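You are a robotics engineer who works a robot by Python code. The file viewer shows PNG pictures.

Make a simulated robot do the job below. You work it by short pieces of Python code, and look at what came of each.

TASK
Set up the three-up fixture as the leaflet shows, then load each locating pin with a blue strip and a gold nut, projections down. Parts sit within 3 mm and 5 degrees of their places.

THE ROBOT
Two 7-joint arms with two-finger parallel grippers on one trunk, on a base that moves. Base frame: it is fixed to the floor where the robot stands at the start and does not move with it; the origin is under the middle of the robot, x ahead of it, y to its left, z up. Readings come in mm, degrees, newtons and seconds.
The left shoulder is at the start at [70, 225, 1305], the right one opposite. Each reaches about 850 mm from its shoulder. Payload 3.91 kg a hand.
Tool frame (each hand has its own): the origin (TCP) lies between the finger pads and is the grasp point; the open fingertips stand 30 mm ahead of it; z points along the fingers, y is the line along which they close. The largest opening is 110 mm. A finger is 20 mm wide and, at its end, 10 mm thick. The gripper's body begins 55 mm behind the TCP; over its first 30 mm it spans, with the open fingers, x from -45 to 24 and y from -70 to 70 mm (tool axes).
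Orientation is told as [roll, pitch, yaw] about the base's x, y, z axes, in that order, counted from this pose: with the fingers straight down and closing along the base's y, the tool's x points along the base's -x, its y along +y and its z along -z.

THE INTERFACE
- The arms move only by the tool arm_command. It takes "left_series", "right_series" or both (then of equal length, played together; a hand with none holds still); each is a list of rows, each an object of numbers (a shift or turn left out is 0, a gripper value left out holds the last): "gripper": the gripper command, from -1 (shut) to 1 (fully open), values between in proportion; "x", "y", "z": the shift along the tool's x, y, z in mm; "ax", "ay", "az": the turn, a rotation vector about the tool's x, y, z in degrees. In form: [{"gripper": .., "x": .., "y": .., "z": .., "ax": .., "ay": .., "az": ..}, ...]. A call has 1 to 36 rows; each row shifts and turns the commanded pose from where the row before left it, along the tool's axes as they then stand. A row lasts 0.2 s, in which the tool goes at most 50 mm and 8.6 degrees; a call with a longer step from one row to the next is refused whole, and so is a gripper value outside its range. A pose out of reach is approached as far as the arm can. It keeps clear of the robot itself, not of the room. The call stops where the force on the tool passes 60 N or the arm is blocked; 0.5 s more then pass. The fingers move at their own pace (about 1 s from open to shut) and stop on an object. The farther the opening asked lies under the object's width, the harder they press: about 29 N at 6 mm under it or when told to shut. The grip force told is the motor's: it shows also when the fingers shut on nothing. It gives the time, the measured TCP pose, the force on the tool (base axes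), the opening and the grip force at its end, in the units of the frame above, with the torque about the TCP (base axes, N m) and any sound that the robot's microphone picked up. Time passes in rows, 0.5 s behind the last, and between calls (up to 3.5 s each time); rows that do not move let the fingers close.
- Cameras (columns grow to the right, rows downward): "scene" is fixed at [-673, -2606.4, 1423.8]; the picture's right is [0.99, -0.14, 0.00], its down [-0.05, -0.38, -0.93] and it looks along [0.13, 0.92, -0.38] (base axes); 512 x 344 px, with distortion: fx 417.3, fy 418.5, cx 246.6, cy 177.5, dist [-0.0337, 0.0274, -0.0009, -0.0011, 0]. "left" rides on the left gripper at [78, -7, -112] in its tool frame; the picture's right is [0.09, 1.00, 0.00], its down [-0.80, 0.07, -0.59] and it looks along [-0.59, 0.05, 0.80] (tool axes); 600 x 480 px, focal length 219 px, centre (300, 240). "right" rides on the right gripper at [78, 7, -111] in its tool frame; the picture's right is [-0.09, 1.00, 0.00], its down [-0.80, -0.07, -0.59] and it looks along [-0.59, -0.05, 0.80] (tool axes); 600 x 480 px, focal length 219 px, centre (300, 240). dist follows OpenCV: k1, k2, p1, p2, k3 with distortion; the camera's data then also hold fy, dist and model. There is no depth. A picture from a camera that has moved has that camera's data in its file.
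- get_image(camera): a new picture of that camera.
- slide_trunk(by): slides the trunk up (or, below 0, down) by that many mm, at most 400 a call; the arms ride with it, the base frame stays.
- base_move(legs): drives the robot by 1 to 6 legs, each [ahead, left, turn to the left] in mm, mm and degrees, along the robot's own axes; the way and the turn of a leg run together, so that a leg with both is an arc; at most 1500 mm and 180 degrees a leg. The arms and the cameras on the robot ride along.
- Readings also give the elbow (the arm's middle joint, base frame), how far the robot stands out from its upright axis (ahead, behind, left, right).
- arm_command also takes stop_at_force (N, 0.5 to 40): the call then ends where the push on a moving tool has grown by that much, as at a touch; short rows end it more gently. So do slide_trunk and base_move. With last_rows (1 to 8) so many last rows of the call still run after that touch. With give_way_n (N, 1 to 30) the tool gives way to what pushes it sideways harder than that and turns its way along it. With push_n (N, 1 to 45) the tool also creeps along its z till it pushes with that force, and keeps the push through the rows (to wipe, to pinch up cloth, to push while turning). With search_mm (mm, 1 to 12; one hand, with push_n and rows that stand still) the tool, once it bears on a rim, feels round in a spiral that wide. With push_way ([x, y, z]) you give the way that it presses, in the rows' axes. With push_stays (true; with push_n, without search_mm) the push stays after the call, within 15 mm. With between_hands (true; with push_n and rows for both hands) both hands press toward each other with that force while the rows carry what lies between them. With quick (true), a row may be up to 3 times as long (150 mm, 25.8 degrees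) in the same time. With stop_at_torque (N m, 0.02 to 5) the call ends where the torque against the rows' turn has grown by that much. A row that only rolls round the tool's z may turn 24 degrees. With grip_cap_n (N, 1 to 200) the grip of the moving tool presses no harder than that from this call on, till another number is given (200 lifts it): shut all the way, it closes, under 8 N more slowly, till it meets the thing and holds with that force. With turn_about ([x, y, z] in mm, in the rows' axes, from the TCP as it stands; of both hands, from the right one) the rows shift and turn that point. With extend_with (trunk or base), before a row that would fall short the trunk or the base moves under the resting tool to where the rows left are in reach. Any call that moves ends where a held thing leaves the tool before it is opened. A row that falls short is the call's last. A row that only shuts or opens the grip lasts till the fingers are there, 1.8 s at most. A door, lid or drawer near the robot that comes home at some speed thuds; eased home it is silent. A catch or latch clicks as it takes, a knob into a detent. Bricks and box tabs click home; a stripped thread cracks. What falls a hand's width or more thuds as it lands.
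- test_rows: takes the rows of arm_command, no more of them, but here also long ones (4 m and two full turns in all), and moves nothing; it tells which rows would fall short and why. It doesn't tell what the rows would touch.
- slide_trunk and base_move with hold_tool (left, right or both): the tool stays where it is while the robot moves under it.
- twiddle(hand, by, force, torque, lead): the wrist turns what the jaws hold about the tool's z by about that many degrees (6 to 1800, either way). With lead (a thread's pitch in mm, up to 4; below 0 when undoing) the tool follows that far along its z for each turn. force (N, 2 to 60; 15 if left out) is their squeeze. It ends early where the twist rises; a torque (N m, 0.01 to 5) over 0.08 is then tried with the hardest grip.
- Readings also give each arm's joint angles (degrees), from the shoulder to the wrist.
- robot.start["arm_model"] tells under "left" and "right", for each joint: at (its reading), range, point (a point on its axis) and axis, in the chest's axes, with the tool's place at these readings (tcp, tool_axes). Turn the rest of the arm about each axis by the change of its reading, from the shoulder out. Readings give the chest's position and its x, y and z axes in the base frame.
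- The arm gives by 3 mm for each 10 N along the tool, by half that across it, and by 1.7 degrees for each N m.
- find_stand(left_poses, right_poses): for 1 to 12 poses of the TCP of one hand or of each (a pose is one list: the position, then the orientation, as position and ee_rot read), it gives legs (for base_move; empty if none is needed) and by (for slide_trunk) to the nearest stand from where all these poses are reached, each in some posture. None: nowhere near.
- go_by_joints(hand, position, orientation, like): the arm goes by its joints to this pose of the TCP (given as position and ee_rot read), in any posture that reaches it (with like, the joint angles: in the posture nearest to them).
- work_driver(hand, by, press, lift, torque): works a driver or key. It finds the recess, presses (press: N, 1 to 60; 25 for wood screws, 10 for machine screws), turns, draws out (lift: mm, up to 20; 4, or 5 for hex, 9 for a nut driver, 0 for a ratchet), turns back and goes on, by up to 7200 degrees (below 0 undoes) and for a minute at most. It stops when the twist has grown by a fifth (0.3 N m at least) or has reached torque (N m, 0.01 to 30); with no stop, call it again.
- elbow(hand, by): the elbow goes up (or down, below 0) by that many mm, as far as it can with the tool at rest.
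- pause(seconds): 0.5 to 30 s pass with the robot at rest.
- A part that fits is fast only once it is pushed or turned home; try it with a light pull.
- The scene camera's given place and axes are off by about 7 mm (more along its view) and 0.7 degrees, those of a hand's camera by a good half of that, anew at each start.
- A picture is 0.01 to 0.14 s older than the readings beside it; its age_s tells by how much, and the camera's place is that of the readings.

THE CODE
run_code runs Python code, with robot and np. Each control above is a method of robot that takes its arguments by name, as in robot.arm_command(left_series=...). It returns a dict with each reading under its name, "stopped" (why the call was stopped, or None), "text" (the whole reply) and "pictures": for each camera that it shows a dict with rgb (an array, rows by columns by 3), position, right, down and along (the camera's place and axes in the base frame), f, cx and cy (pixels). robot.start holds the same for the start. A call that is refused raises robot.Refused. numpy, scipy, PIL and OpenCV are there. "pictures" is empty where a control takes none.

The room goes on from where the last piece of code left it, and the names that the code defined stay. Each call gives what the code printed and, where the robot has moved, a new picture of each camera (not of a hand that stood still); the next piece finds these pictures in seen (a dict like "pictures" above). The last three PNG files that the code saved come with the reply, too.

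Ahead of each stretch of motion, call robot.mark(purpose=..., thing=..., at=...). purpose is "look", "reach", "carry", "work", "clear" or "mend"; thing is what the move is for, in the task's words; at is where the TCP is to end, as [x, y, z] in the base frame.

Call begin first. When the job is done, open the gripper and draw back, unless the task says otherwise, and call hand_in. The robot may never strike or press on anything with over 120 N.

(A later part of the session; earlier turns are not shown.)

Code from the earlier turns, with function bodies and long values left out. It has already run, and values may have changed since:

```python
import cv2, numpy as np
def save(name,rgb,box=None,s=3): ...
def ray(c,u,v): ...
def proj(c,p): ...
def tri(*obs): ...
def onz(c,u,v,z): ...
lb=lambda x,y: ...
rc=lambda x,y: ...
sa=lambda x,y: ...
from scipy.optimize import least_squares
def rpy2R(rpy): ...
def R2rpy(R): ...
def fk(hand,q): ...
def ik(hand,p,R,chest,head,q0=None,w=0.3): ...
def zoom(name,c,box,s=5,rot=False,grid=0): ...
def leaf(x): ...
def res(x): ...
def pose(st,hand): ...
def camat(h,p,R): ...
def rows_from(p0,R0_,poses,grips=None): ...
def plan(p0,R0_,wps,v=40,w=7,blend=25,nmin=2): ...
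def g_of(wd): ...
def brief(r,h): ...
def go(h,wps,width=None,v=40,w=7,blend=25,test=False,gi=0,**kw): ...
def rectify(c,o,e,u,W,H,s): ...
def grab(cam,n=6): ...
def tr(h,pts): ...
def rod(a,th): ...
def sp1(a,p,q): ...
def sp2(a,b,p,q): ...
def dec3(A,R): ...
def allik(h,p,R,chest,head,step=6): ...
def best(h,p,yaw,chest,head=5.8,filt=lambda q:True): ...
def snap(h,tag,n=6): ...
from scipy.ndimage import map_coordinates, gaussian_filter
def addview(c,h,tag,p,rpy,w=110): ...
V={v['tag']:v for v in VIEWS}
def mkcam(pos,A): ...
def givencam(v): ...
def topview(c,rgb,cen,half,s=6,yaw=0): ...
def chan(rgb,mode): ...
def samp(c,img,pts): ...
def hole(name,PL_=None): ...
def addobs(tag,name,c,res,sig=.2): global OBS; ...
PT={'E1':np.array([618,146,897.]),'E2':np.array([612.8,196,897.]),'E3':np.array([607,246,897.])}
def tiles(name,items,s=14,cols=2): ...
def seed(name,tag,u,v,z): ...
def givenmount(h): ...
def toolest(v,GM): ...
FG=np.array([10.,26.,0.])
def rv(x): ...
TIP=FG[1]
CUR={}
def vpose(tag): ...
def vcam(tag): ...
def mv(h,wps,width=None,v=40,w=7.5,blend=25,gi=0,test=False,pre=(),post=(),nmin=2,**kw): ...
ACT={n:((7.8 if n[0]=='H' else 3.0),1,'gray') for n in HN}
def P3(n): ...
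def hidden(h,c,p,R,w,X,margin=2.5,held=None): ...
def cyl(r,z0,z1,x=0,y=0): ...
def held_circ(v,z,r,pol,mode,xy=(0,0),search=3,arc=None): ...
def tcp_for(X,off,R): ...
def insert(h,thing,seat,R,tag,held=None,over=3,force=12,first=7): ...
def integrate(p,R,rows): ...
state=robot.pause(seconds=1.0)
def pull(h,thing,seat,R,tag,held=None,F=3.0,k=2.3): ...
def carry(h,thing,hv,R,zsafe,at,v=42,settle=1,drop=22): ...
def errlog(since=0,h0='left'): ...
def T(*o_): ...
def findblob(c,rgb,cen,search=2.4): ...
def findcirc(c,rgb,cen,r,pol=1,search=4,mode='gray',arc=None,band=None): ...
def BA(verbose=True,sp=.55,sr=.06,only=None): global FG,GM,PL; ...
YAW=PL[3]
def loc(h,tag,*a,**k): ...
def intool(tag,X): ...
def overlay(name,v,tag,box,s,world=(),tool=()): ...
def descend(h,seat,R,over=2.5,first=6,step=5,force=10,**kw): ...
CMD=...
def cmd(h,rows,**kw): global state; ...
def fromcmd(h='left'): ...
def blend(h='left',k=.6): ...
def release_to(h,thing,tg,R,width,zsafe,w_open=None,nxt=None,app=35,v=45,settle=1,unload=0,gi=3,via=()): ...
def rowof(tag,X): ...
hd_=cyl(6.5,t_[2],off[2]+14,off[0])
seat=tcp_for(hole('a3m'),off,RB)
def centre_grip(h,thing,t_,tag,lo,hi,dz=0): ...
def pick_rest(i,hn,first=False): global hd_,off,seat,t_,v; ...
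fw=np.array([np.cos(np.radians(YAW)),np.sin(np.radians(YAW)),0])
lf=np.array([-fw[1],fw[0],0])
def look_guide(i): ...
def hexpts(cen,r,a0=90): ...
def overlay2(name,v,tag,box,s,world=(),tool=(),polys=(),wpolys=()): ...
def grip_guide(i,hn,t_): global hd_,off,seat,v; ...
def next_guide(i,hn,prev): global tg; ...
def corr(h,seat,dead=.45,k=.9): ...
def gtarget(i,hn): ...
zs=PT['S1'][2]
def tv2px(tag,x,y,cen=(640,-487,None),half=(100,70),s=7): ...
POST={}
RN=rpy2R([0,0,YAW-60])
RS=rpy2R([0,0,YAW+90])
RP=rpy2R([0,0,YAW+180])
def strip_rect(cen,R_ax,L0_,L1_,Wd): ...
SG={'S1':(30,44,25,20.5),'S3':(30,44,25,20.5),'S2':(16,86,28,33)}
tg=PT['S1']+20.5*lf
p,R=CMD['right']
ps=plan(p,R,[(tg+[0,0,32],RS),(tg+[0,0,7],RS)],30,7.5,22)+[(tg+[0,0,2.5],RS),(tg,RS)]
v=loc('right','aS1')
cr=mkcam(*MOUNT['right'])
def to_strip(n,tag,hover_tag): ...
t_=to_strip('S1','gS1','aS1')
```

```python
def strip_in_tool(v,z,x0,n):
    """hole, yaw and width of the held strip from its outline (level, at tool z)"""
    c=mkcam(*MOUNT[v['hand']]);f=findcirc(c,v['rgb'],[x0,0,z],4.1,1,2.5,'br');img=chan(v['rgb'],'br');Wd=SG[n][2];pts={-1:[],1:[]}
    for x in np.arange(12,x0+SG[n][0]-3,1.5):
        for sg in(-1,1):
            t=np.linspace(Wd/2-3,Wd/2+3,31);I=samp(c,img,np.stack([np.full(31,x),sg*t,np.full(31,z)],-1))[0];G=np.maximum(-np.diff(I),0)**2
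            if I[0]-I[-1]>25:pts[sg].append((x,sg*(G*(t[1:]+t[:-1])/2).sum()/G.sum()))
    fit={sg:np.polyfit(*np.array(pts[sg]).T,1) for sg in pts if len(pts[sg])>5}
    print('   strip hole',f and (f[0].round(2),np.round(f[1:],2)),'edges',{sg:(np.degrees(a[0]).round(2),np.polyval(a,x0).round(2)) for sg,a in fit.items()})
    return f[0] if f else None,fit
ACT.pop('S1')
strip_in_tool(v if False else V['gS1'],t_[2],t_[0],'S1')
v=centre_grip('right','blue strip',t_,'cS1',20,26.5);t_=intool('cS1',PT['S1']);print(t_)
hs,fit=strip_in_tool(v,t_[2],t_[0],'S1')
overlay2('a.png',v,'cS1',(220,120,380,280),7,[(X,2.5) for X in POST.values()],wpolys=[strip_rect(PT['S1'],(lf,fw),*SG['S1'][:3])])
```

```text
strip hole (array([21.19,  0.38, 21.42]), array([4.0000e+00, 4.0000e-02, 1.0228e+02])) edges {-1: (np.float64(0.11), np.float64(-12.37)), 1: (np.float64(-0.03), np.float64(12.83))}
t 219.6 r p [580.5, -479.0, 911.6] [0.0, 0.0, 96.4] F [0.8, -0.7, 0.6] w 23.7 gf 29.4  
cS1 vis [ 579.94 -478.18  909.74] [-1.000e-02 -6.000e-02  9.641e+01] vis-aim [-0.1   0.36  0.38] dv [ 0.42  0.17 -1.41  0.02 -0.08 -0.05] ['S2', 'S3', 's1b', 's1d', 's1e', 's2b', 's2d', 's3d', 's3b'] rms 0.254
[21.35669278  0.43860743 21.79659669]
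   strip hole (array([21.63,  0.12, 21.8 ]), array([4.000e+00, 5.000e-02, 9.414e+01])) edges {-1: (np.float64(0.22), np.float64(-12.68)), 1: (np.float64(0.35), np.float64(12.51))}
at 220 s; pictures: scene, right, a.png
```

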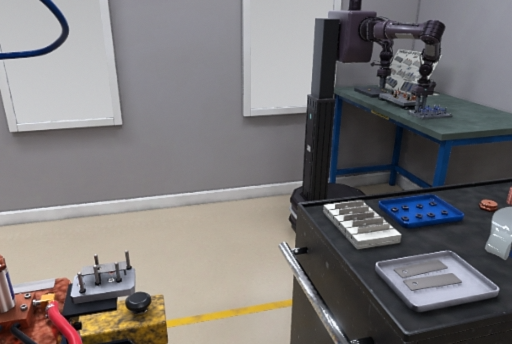

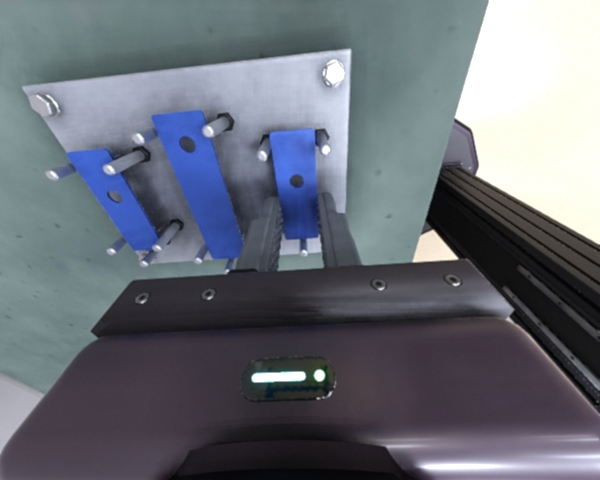

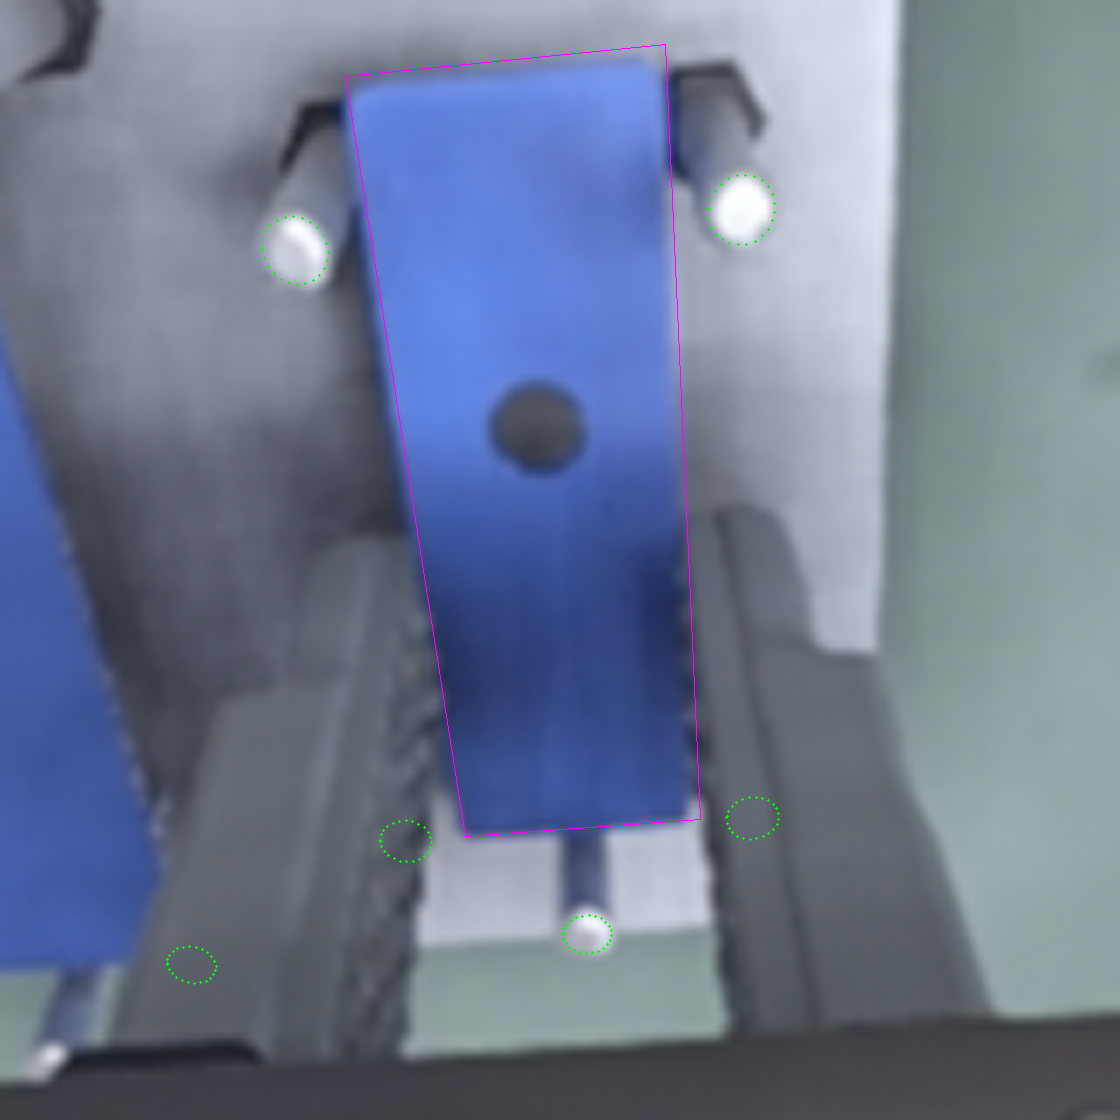

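```python
TH=1.5
def carry2(h,thing,hv,R,zsafe,at,v=40,settle=1,lift=22,test=True):
    p,R0_=CMD[h];robot.mark(purpose="carry",thing=thing,at=np.round(at).tolist())
    p1=p+[0,0,lift*.25];p2=p+[0,0,lift]
    ps=[(p1,R0_),(p2,R0_)]+plan(p2,R0_,[(np.r_[p[:2],zsafe],R0_),(np.r_[hv[:2],max(zsafe,hv[2]+20)],R),(hv+[0,0,6],R)],v,7.5,22)+[(hv+[0,0,2],R),(hv,R)]
    rows=rows_from(p,R0_,ps)+[{}]*settle
    if test:
        t=robot.test_rows(**{h+'_series':rows})['text']
        if 'every row' not in t:print(t);raise SystemError('reach')
    r=cmd(h,rows);CUR[h]=CMD[h];return r
def strip_hull(hs,n):
    return [[hs[0]+a,b,hs[2]] for a in(SG[n][0]+1,-SG[n][1]-1) for b in(-SG[n][2]/2-1,SG[n][2]/2+1)]
def hover_strip(n,st,hs):
    global seat,hd_,v
    seat=tcp_for(PT['F'+st]+[0,0,TH],hs,RP);hd_=strip_hull(hs,n);print('seat',seat)
    carry2('right','blue strip',seat+[0,0,28],RP,987,seat)
    v=loc('right','h'+n,held=hd_,n=8);print(CUR['right'][0]-seat)
    h2,fit=strip_in_tool(v,hs[2],hs[0],n)
    g=('a' if st!='2' else 'b')+st
    overlay2('a.png',v,'h'+n,(220,100,380,280),7,[(PT['F'+st]+[0,0,23.7],1),(PT['F'+st],15),(PT['F'+st],4)]+[(hole(g+k)+[0,0,37],1.5) for k in'lr'],[(hs,4.1)],[strip_rect(hs,(np.array([-1.,0,0]),np.array([0,1.,0])),*SG[n][:3])])
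    return h2
h2=hover_strip('S1','1',hs)
```

```text
seat [ 615.71961287 -100.04054677  937.04239774]
t 224.5 r p [616.4, -100.4, 965.3] [0.1, -0.1, -173.4] F [0.0, 0.1, 0.0] w 23.7 gf 29.4  
hS1 vis [ 616.06 -100.22  964.9 ] [ 1.800e-01 -1.300e-01 -1.733e+02] vis-aim [ 0.35 -0.18 -0.14] dv [ 0.24  0.16 -1.11 -0.04 -0.01  0.07] ['a2l', 'a2m', 'a2r', 'b3l', 'b3m', 'b3r', 'RP1', 'RP2', 'RP3', 'RG1', 'RG2'] rms 0.10400000000000001
[ 0.34535651 -0.18005348 27.85575479]
   strip hole (array([21.82,  0.13, 21.8 ]), array([4.060e+00, 7.000e-02, 7.798e+01])) edges {-1: (np.float64(-0.56), np.float64(-12.24)), 1: (np.float64(0.68), np.float64(12.13))}
at 225 s; pictures: scene, right, a.png
```

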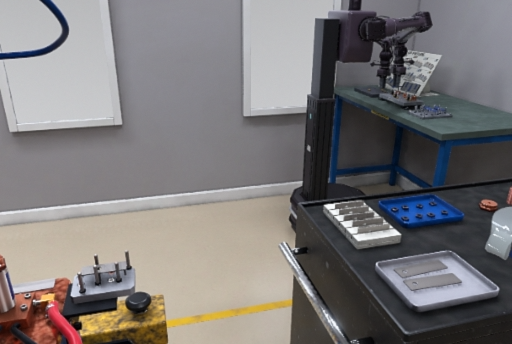

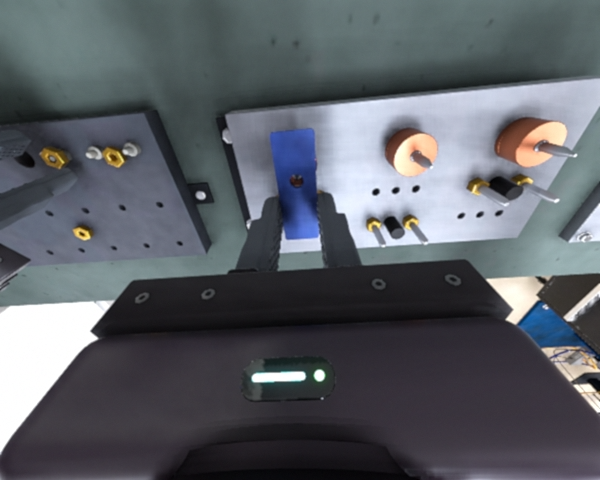

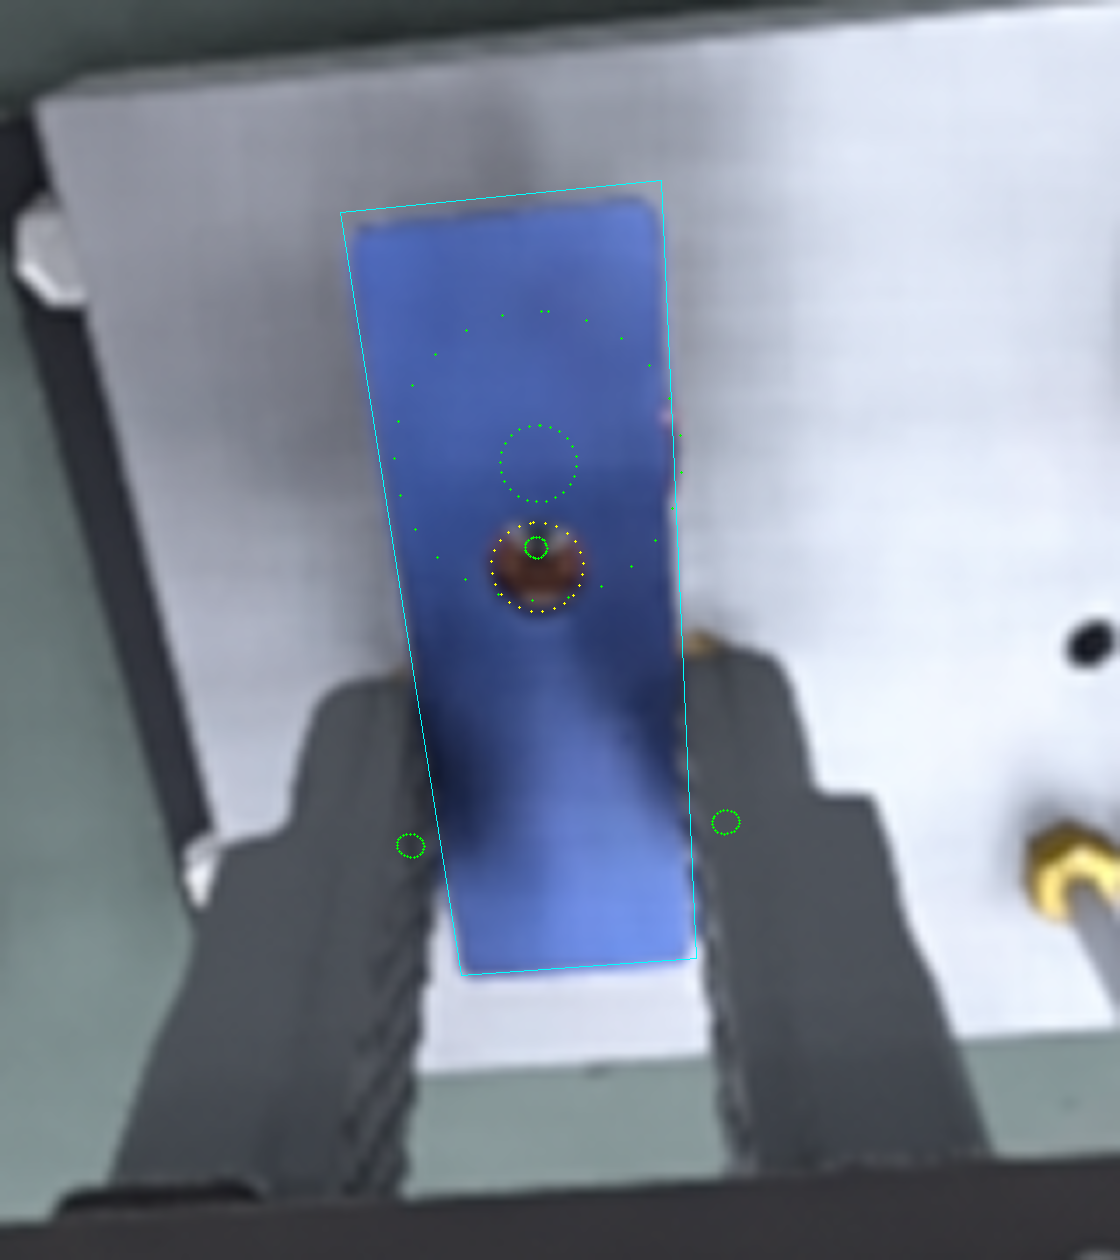

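```python
def lay_strip(n,st,bias=(.2,0,0),dead=.4,force=7,over=2.2):
    global v
    robot.mark(purpose="carry",thing="blue strip",at=np.round(seat).tolist())
    corr('right',seat+bias,dead)
    r=descend('right',seat+bias,RP,over=over,first=3,step=5,force=force)
    v=loc('right','i'+n,held=hd_,n=8);d=CUR['right'][0]-seat;print('   vis-seat',d.round(2))
    strip_in_tool(v,hs[2],hs[0],n);g=('a' if st!='2' else 'b')+st
    overlay2('a.png',v,'i'+n,(220,100,380,280),7,[(PT['F'+st]+[0,0,23.7],1),(PT['F'+st],15),(PT['F'+st]+[0,0,TH],4.1)]+[(hole(g+k)+[0,0,37],1.5) for k in'lr'],[],[strip_rect(hs,(np.array([-1.,0,0]),np.array([0,1.,0])),*SG[n][:3])])
    return d
d=lay_strip('S1','1')
```

```text
corr [-0.15  0.18] -> [-0.  0.]
t 227.0 r p [616.3, -99.9, 938.4] [0.0, 0.2, -173.7] F [0.5, 0.0, -0.4] w 23.7 gf 28.7 >> stopped in row 8 (right hand): the force on the tool changed by as much as was asked; the commanded pose now lies on the row's line, as far along as the tool got
iS1 vis [616.43 -99.84 937.76] [ 7.0000e-02  2.0000e-01 -1.7368e+02] vis-aim [ 0.13  0.06 -0.64] dv [ 0.77  0.48 -0.99 -0.07 -0.02  0.03] ['a2l', 'a2m', 'a2r', 'b1m', 'b3l', 'b3m', 'b3r', 'RP1', 'RP2', 'RP3', 'RG1', 'RG2', 'RG3'] rms 0.10400000000000001
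   vis-seat [0.71 0.2  0.71]
   strip hole (array([2.123e+01, 1.000e-02, 2.180e+01]), array([ 4.77,  0.11, 30.83])) edges {-1: (np.float64(-0.47), np.float64(-12.32)), 1: (np.float64(0.31), np.float64(12.46))}
at 227 s; pictures: scene, right, a.png
```

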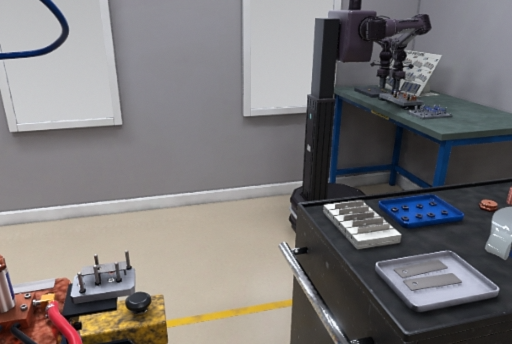

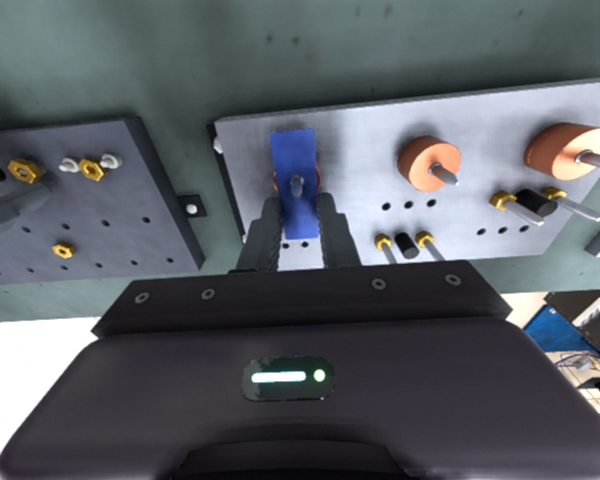

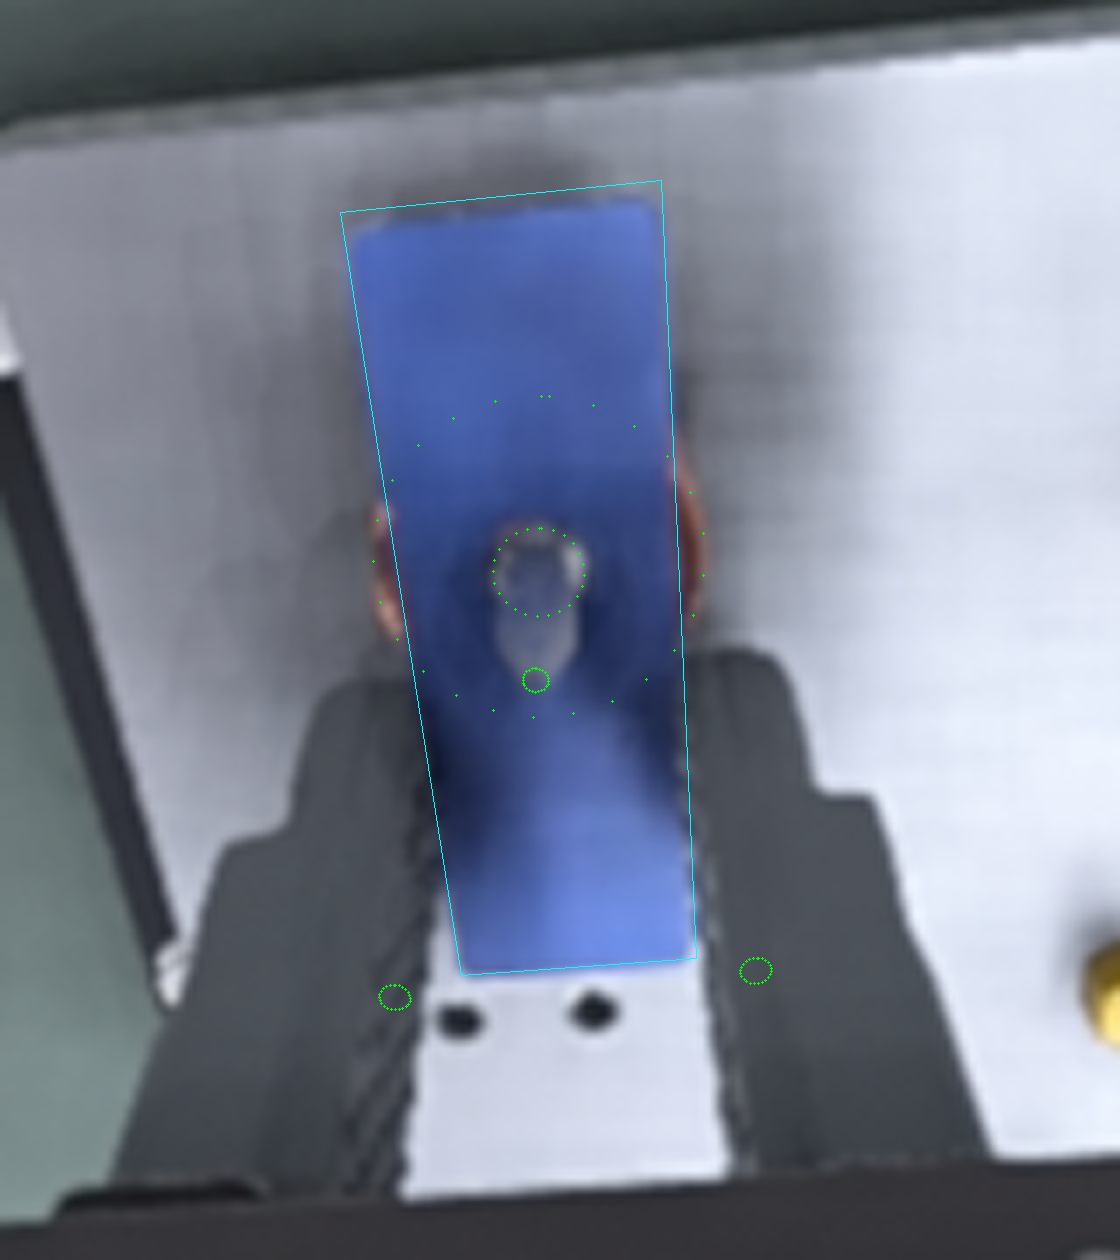

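```python
robot.mark(purpose="clear",thing="blue strip",at=np.round(seat+[0,0,45]).tolist())
cmd('right',[{'gripper':g_of(35)}])
def check_strip(n,st,tag):
    v=loc('right',tag,held=hd_,n=8);g=('a' if st!='2' else 'b')+st
    overlay2('a.png',v,tag,(235,110,365,270),8,[(PT['F'+st]+[0,0,23.7],1),(PT['F'+st],15),(PT['F'+st]+[0,0,TH],4.1)]+[(hole(g+k)+[0,0,37],1.5) for k in'lr'],wpolys=[strip_rect(PT['F'+st]+[0,0,TH],(-fw,lf),SG[n][0]-1,SG[n][1],SG[n][2])])
check_strip('S1','1','oS1')
```

```text
t 227.7 r p [616.6, -100.9, 937.9] [0.0, 0.1, -173.7] F [0.7, 0.4, -0.3] w 34.7 gf 0.0  
oS1 vis [ 616.02 -100.7   936.95] [ 1.1000e-01  1.4000e-01 -1.7367e+02] vis-aim [-0.41 -0.86 -0.81] dv [ 0.3   0.87 -0.77 -0.08 -0.01  0.03] ['a2l', 'a2m', 'a2r', 'b1l', 'b1m', 'b1r', 'b3l', 'b3m', 'b3r', 'RP1', 'RP2', 'RP3', 'RG1', 'RG2', 'RG3'] rms 0.136
at 228 s; pictures: scene, right, a.png
```

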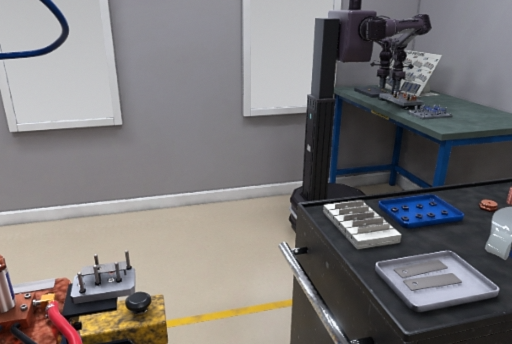

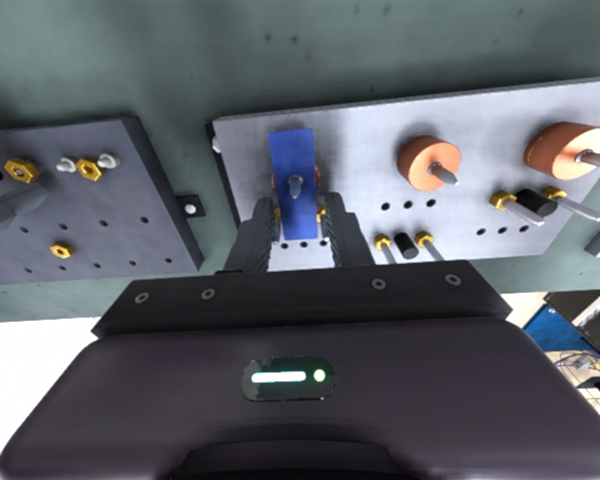

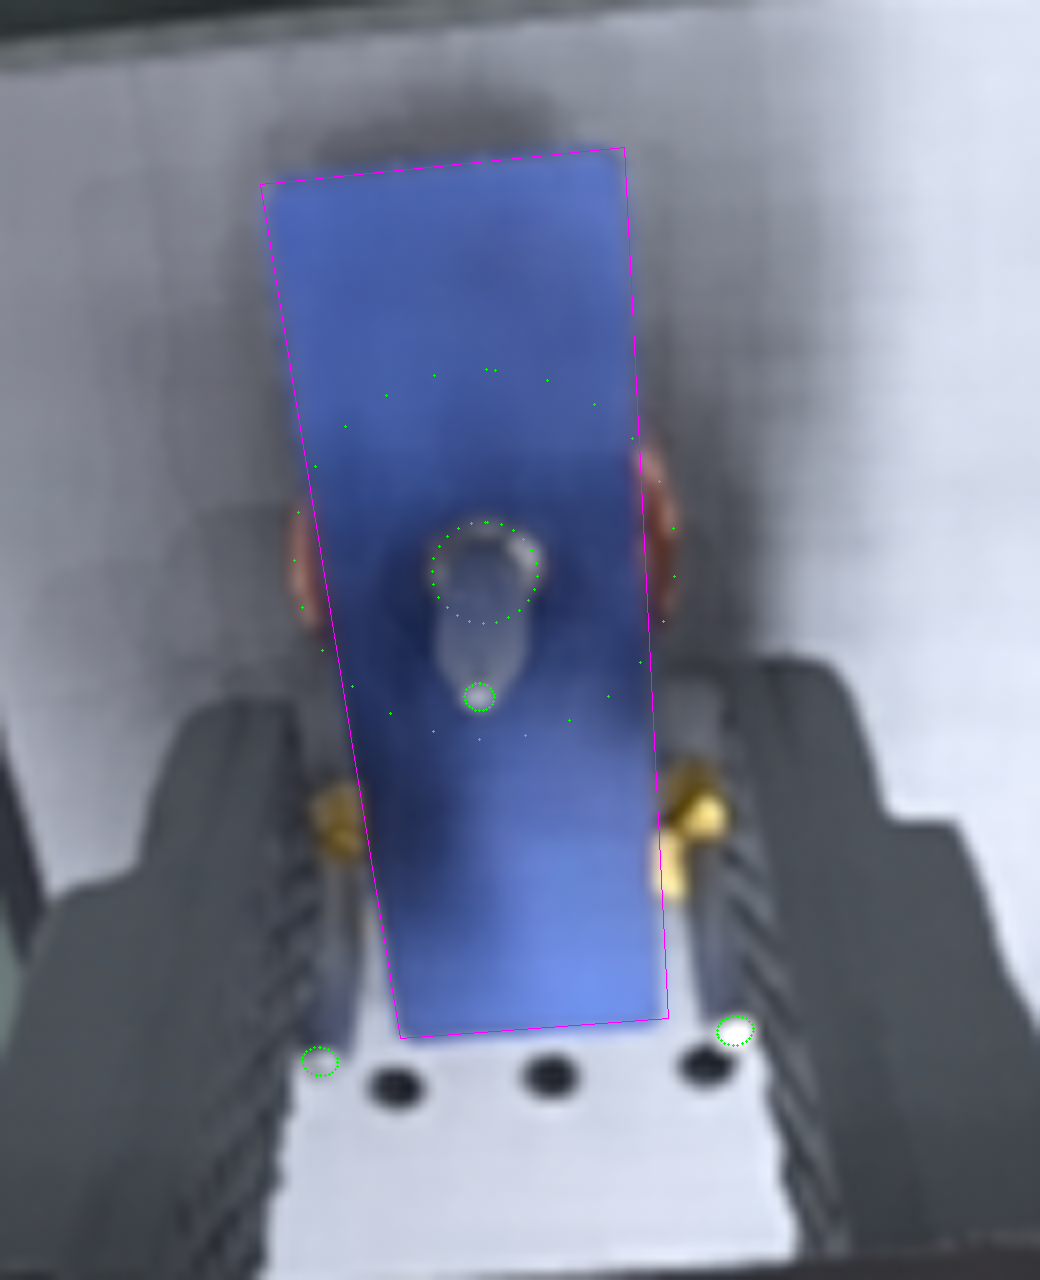

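```python
def leave_to_strip(n,wd):
    global tg
    tg=PT[n]+(SG[n][3]+.3)*lf;tg[2]=905+TIP
    robot.mark(purpose="reach",thing="blue strip",at=np.round(tg-[0,0,21]).tolist())
    p,R=CUR['right'];p1=p+fw*2.5+[0,0,4];p2=p1+[0,0,16]
    ps=[(p1,R),(p2,R)]+plan(p2,R,[(np.r_[p2[:2],985],R),(np.r_[tg[:2],980],RS),(tg+[0,0,7],RS)],44,7.8,22)+[(tg+[0,0,2.5],RS),(tg,RS)]
    gr=[None]*len(ps)
    if abs(wd-state['right_gripper_width'])>2:gr[6]=g_of(wd)
    CMD['right']=(p,R);rows=rows_from(p,R,ps,gr)+[{}];t=robot.test_rows(right_series=rows)['text'];assert 'every row' in t,t
    cmd('right',rows);fromcmd('right')
    v=loc('right','a'+n);print(intool('a'+n,PT[n]))
leave_to_strip('S3',35)
t_=to_strip('S3','gS3','aS3')
```

```text
t 232.5 r p [697.9, -464.3, 929.2] [0.0, -0.6, 96.4] F [0.5, 0.0, 0.0] w 34.7 gf 0.0  
aS3 vis [ 697.69 -465.27  929.87] [ 7.000e-02 -5.700e-01  9.651e+01] vis-aim [-1.01  0.07 -2.4 ] dv [ 0.28 -1.03  0.25  0.05 -0.    0.06] ['S2', 'S3', 's1a', 's1b', 's1c', 's1d', 's2b', 's3d', 's3b'] rms 0.26
[21.39999624 -1.03636784 41.75614294]
   corr [ 1.05 -0.37] -> [ 0.69 -0.24]
t 234.0 r p [697.6, -465.8, 910.6] [-0.3, 0.2, 96.4] F [0.3, 0.0, -0.3] w 34.7 gf 0.1  
gS3 vis [ 697.41 -465.23  911.6 ] [-0.21  0.17 96.53] vis-aim [-0.19  0.57  1.  ] dv [ 0.56 -0.1   0.38  0.06  0.01  0.12] ['S2', 'S3', 's1a', 's1b', 's1c', 's1d', 's1e', 's2b', 's2c', 's3d', 's3b'] rms 0.30400000000000005
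[20.97767986 -1.16224933 23.76081506] (array([21.15145815, -1.20301402, 23.76081506]), np.float64(4.168306764821661), 0.05107729023080128, 116.12945642045231)
at 234 s; pictures: scene, right, a.png
```

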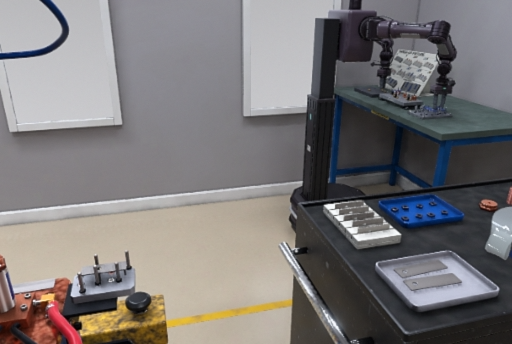

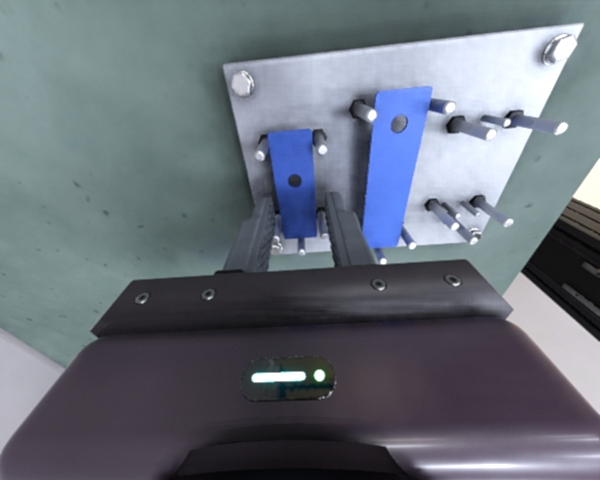

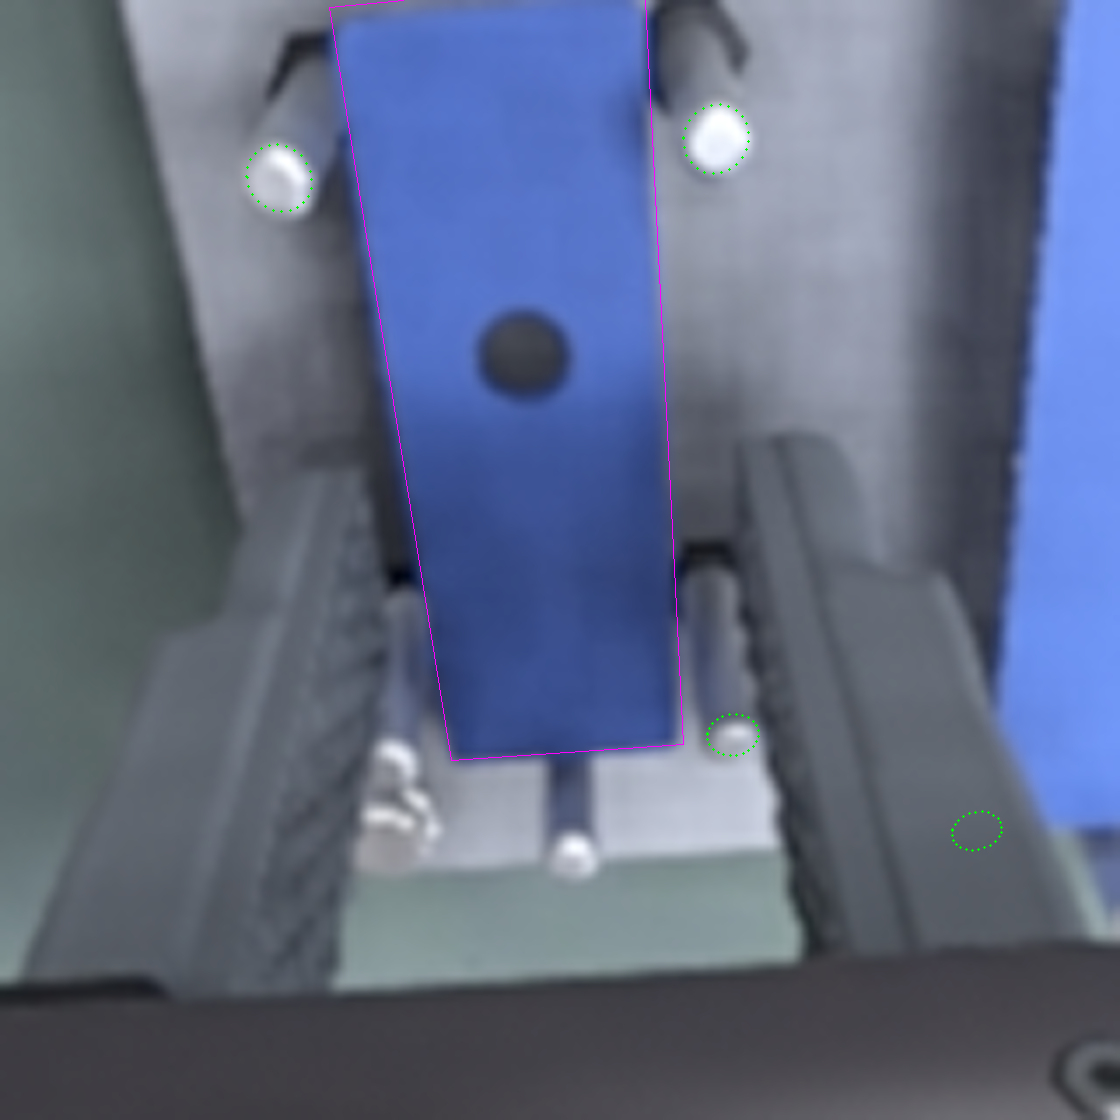

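```python
ACT.pop('S3')
v=centre_grip('right','blue strip',t_,'cS3',20,26.5,dz=1.0);t_=intool('cS3',PT['S3']);print(t_)
hs,fit=strip_in_tool(v,t_[2],t_[0],'S3')
assert 18.5<hs[0]<22.6 and hs[2]<24.5
TH=1.8
h2=hover_strip('S3','3',hs)
```

```text
t 234.9 r p [697.7, -465.5, 910.1] [-0.2, 0.2, 96.4] F [0.1, -0.5, 0.6] w 24.0 gf 28.9  
cS3 vis [ 698.19 -464.94  910.34] [-5.000e-02  1.100e-01  9.653e+01] vis-aim [ 0.78  0.29 -1.26] dv [ 1.07 -0.08 -0.05  0.07  0.08  0.06] ['S2', 's1a', 's1b', 's1c', 's1d', 's1e', 's2b', 's2c', 's3d', 's3b'] rms 0.36600000000000005
[21.20196275 -0.42497124 22.47394714]
   strip hole (array([ 2.158e+01, -2.000e-02,  2.247e+01]), array([4.00e+00, 8.00e-02, 9.03e+01])) edges {-1: (np.float64(-0.0), np.float64(-12.76)), 1: (np.float64(-0.02), np.float64(12.28))}
seat [ 634.8584527  -268.98591119  938.0197482 ]
t 240.1 r p [633.5, -269.4, 964.7] [-0.2, 0.1, -173.6] F [0.3, 0.3, 0.1] w 24.0 gf 29.5  
hS3 vis [ 634.19 -268.82  964.88] [-1.5000e-01 -1.0000e-02 -1.7344e+02] vis-aim [-0.66  0.17 -1.14] dv [ 1.16  0.74 -0.11 -0.    0.08  0.11] ['a2l', 'a2m', 'a2r', 'b1l', 'b1m', 'b1r', 'S2', 's1b', 's1c', 's2a', 's2c', 's3c'] rms 0.30400000000000005
[-0.66364089  0.16954835 26.85551029]
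   strip hole (array([21.73,  0.06, 22.47]), array([4.000e+00, 7.000e-02, 7.856e+01])) edges {-1: (np.float64(-0.62), np.float64(-12.35)), 1: (np.float64(0.41), np.float64(12.03))}
at 240 s; pictures: scene, right, a.png
```

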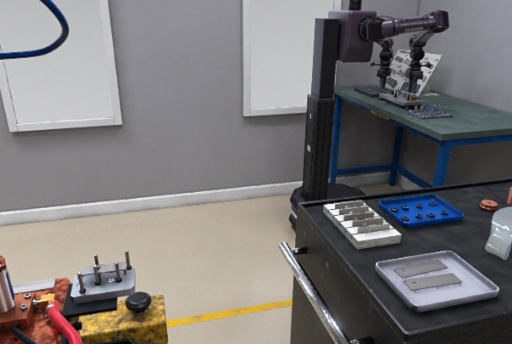

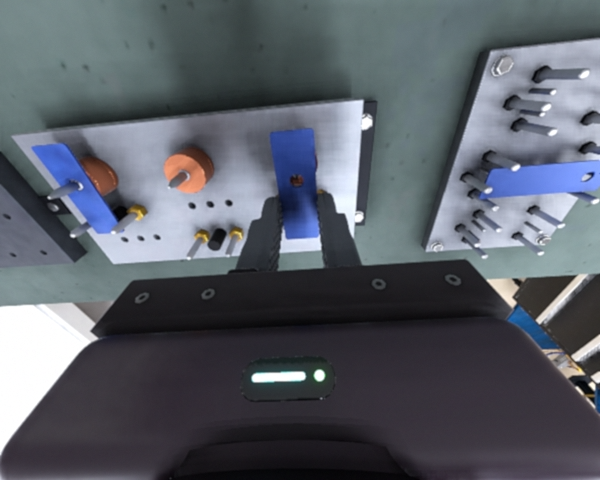

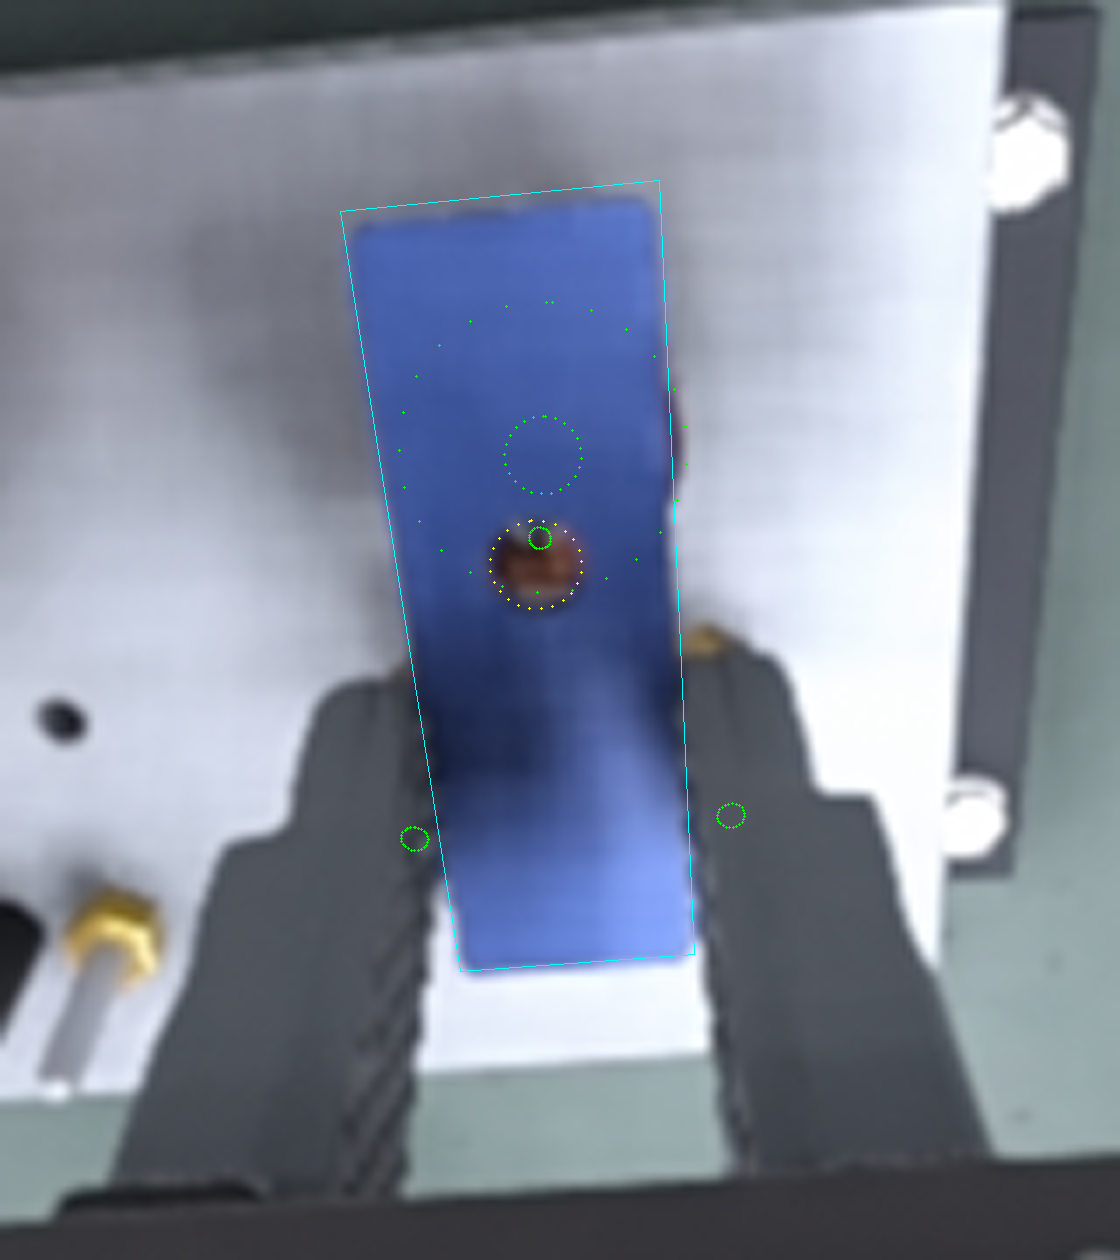

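```python
POSTACT={n:ACT.pop(n) for n in POST}
v=loc('right','hS3',held=hd_,n=8,skip=['S2']);print(CUR['right'][0]-seat)
d=lay_strip('S3','3',bias=(.3,0,0),dead=.3)
```

```text
hS3 vis [ 633.95 -269.01  964.96] [-1.7000e-01  7.0000e-02 -1.7354e+02] vis-aim [-0.25 -0.19  0.08] dv [ 0.91  0.55 -0.02  0.03 -0.    0.01] ['a2l', 'a2m', 'a2r', 'b1l', 'b1m', 'b1r'] rms 0.09000000000000001
[-9.10683697e-01 -1.98653222e-02  2.69381891e+01]
   corr [1.21 0.02] -> [0.82 0.01]
t 242.3 r p [634.7, -269.0, 938.2] [-0.2, 0.1, -173.6] F [-0.5, -0.1, -0.1] w 24.0 gf 28.9 >> stopped in row 8 (right hand): the force on the tool changed by as much as was asked; the commanded pose now lies on the row's line, as far along as the tool got
iS3 vis [ 635.02 -268.44  938.8 ] [-2.0000e-01  6.0000e-02 -1.7352e+02] vis-aim [0.32 0.56 0.6 ] dv [0.53 0.46 0.47 0.05 0.01 0.03] ['a2l', 'a2m', 'a2r', 'b1l', 'b1m', 'b1r', 'b3m'] rms 0.072
   vis-seat [0.16 0.55 0.78]
   strip hole (array([21.05,  0.  , 22.47]), array([ 4.78,  0.08, 31.1 ])) edges {-1: (np.float64(-0.68), np.float64(-12.41)), 1: (np.float64(0.05), np.float64(12.33))}
at 243 s; pictures: scene, right, a.png
```

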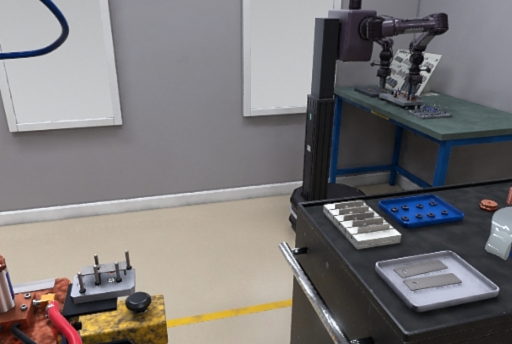

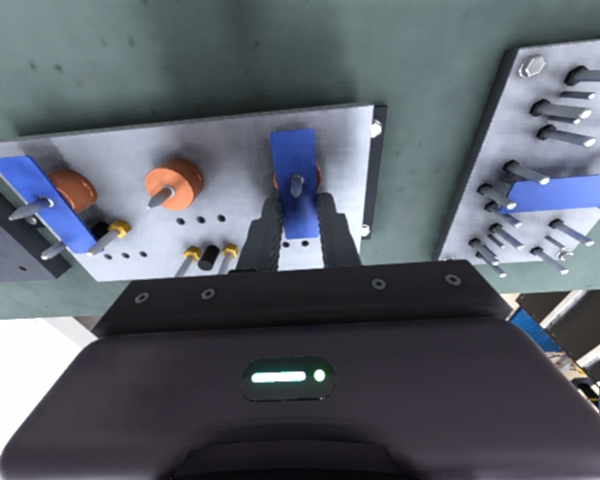

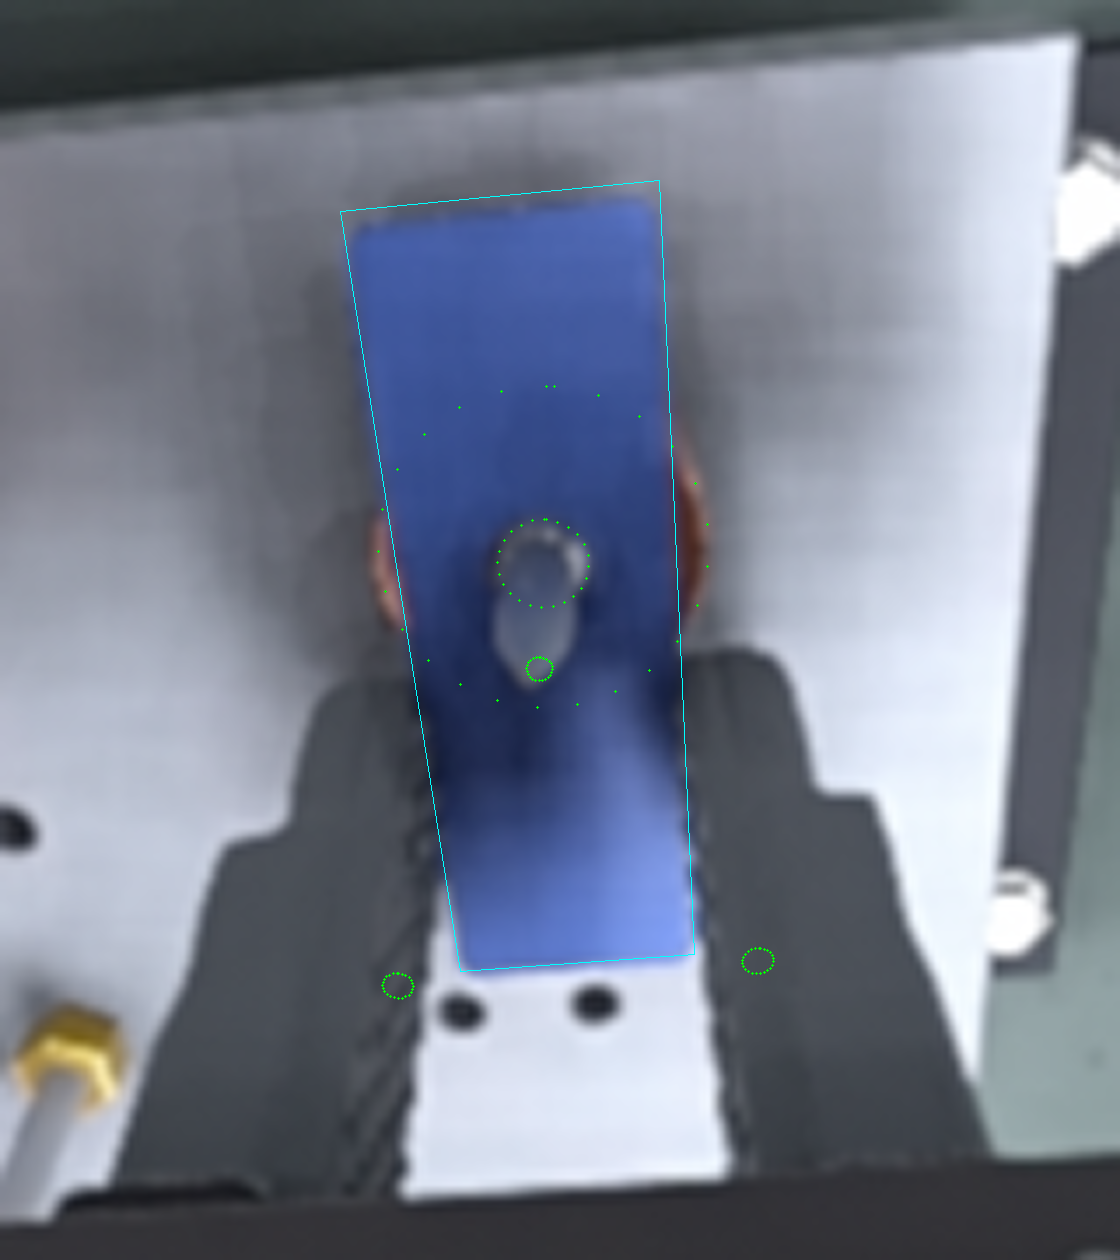

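```python
robot.mark(purpose="clear",thing="blue strip",at=np.round(seat+[0,0,45]).tolist())
cmd('right',[{'gripper':g_of(35)}])
check_strip('S3','3','oS3')
def fit_strip(tags,cen0,L0_,L1_,Wd,ax,verbose=True):
    """hole centre xyz, yaw, pitch, roll from blue outline in several views"""
    a0,b0=ax;x=np.r_[cen0,0,0,0.]
    S=[(s_,sg*Wd/2,0,sg) for s_ in np.arange(-L0_+3,L1_-2,3.) for sg in(-1,1)]+[(s_,t,sg,0) for t in np.arange(-Wd/2+3,Wd/2-2,2.5) for s_,sg in((-L0_,-1),(L1_,1))];S=np.array(S)
    def pts(x,d=0):
        R=rv(np.array([0,0,x[3]])+x[4]*b0+x[5]*a0);a,b=R@a0,R@b0
        return x[:3]+(S[:,0]+d*S[:,2])[:,None]*a+(S[:,1]+d*S[:,3])[:,None]*b
    for it in range(3):
        E=[]
        for t in tags:
            c=vcam(t);A=np.asarray(V[t]['rgb'],float);img=(A[...,2]-A[...,0])/(A.sum(2)+30)*400;uv=proj(c,pts(x));nn=proj(c,pts(x,1))-uv
            tg_=proj(c,pts(x)+np.where(S[:,2:3]==0,a0,b0))-uv;tg_/=np.linalg.norm(tg_,axis=1)[:,None];nn-=tg_*(nn*tg_).sum(1)[:,None];nn/=np.linalg.norm(nn,axis=1)[:,None]
            k=np.linspace(-3.5,3.5,29);q=uv[:,None]+nn[:,None]*k[None,:,None];I=map_coordinates(img,[q[...,1],q[...,0]],order=1,mode='nearest')
            G=np.maximum(-np.diff(I,axis=1),0)**2;ok=(I[:,0]>55)&(I[:,-1]<35)&(I[:,-1]>-15)&(uv[:,0]>4)&(uv[:,0]<595)&(uv[:,1]>4)&(uv[:,1]<262)
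            d=(G*(k[1:]+k[:-1])/2).sum(1)/(G.sum(1)+1e-9);E.append((c,ok,uv+nn*d[:,None],nn))
        f=lambda y:np.concatenate([(((proj(c,pts(y[:6],y[6]))-U)*nn).sum(1))[ok] for c,ok,U,nn in E]+[y[4:6]/20])
        s=least_squares(f,np.r_[x,0],loss='soft_l1',f_scale=.3);x=s.x[:6]
    if verbose:print('  d centre',np.round([(x[:3]-cen0)@a0,(x[:3]-cen0)@b0,x[2]-cen0[2]],2),'yaw,pitch,roll',x[3:].round(2),'grow',s.x[6].round(2),'n',[int(e_[1].sum()) for e_ in E],'rms',np.sqrt((s.fun**2).mean()).round(2))
    return x
fit_strip(['R4','aS1','R3','hB1'],PT['S1'],29,44,25,(lf,fw))
fit_strip(['oS1','hS3','iS3','oS3'],PT['F1'],29,44,25,(-fw,lf))
overlay2('b.png',V['hS3'],'hS3',(10,125,170,255),8,[(PT['F1'],15),(PT['F1']+[0,0,1.5],4.1),(PT['F1']+[0,0,23.7],1)],wpolys=[strip_rect(PT['F1']+[0,0,1.5],(-fw,lf),29,44,25)])
```

```text
t 243.3 r p [634.4, -268.7, 937.7] [-0.1, 0.1, -173.6] F [-1.0, -0.7, -0.2] w 35.0 gf 0.0  
oS3 vis [ 634.99 -268.19  938.36] [-1.1000e-01  2.0000e-02 -1.7351e+02] vis-aim [-0.03  0.25 -0.44] dv [1.09 0.86 0.05 0.08 0.01 0.05] ['a2l', 'a2m', 'a2r', 'b1l', 'b1m', 'b1r', 'b3l', 'b3m'] rms 0.08800000000000001
  d centre [ 0.55  0.6  -0.87] yaw,pitch,roll [-0.13 -0.84 -2.67] grow 0.64 n [47, 42, 60, 21] rms 0.43
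  d centre [ 0.11 -0.06  1.25] yaw,pitch,roll [ 0.4   0.25 -3.61] grow 0.15 n [48, 42, 37, 36] rms 0.51
at 243 s; pictures: scene, right, a.png, b.png
```

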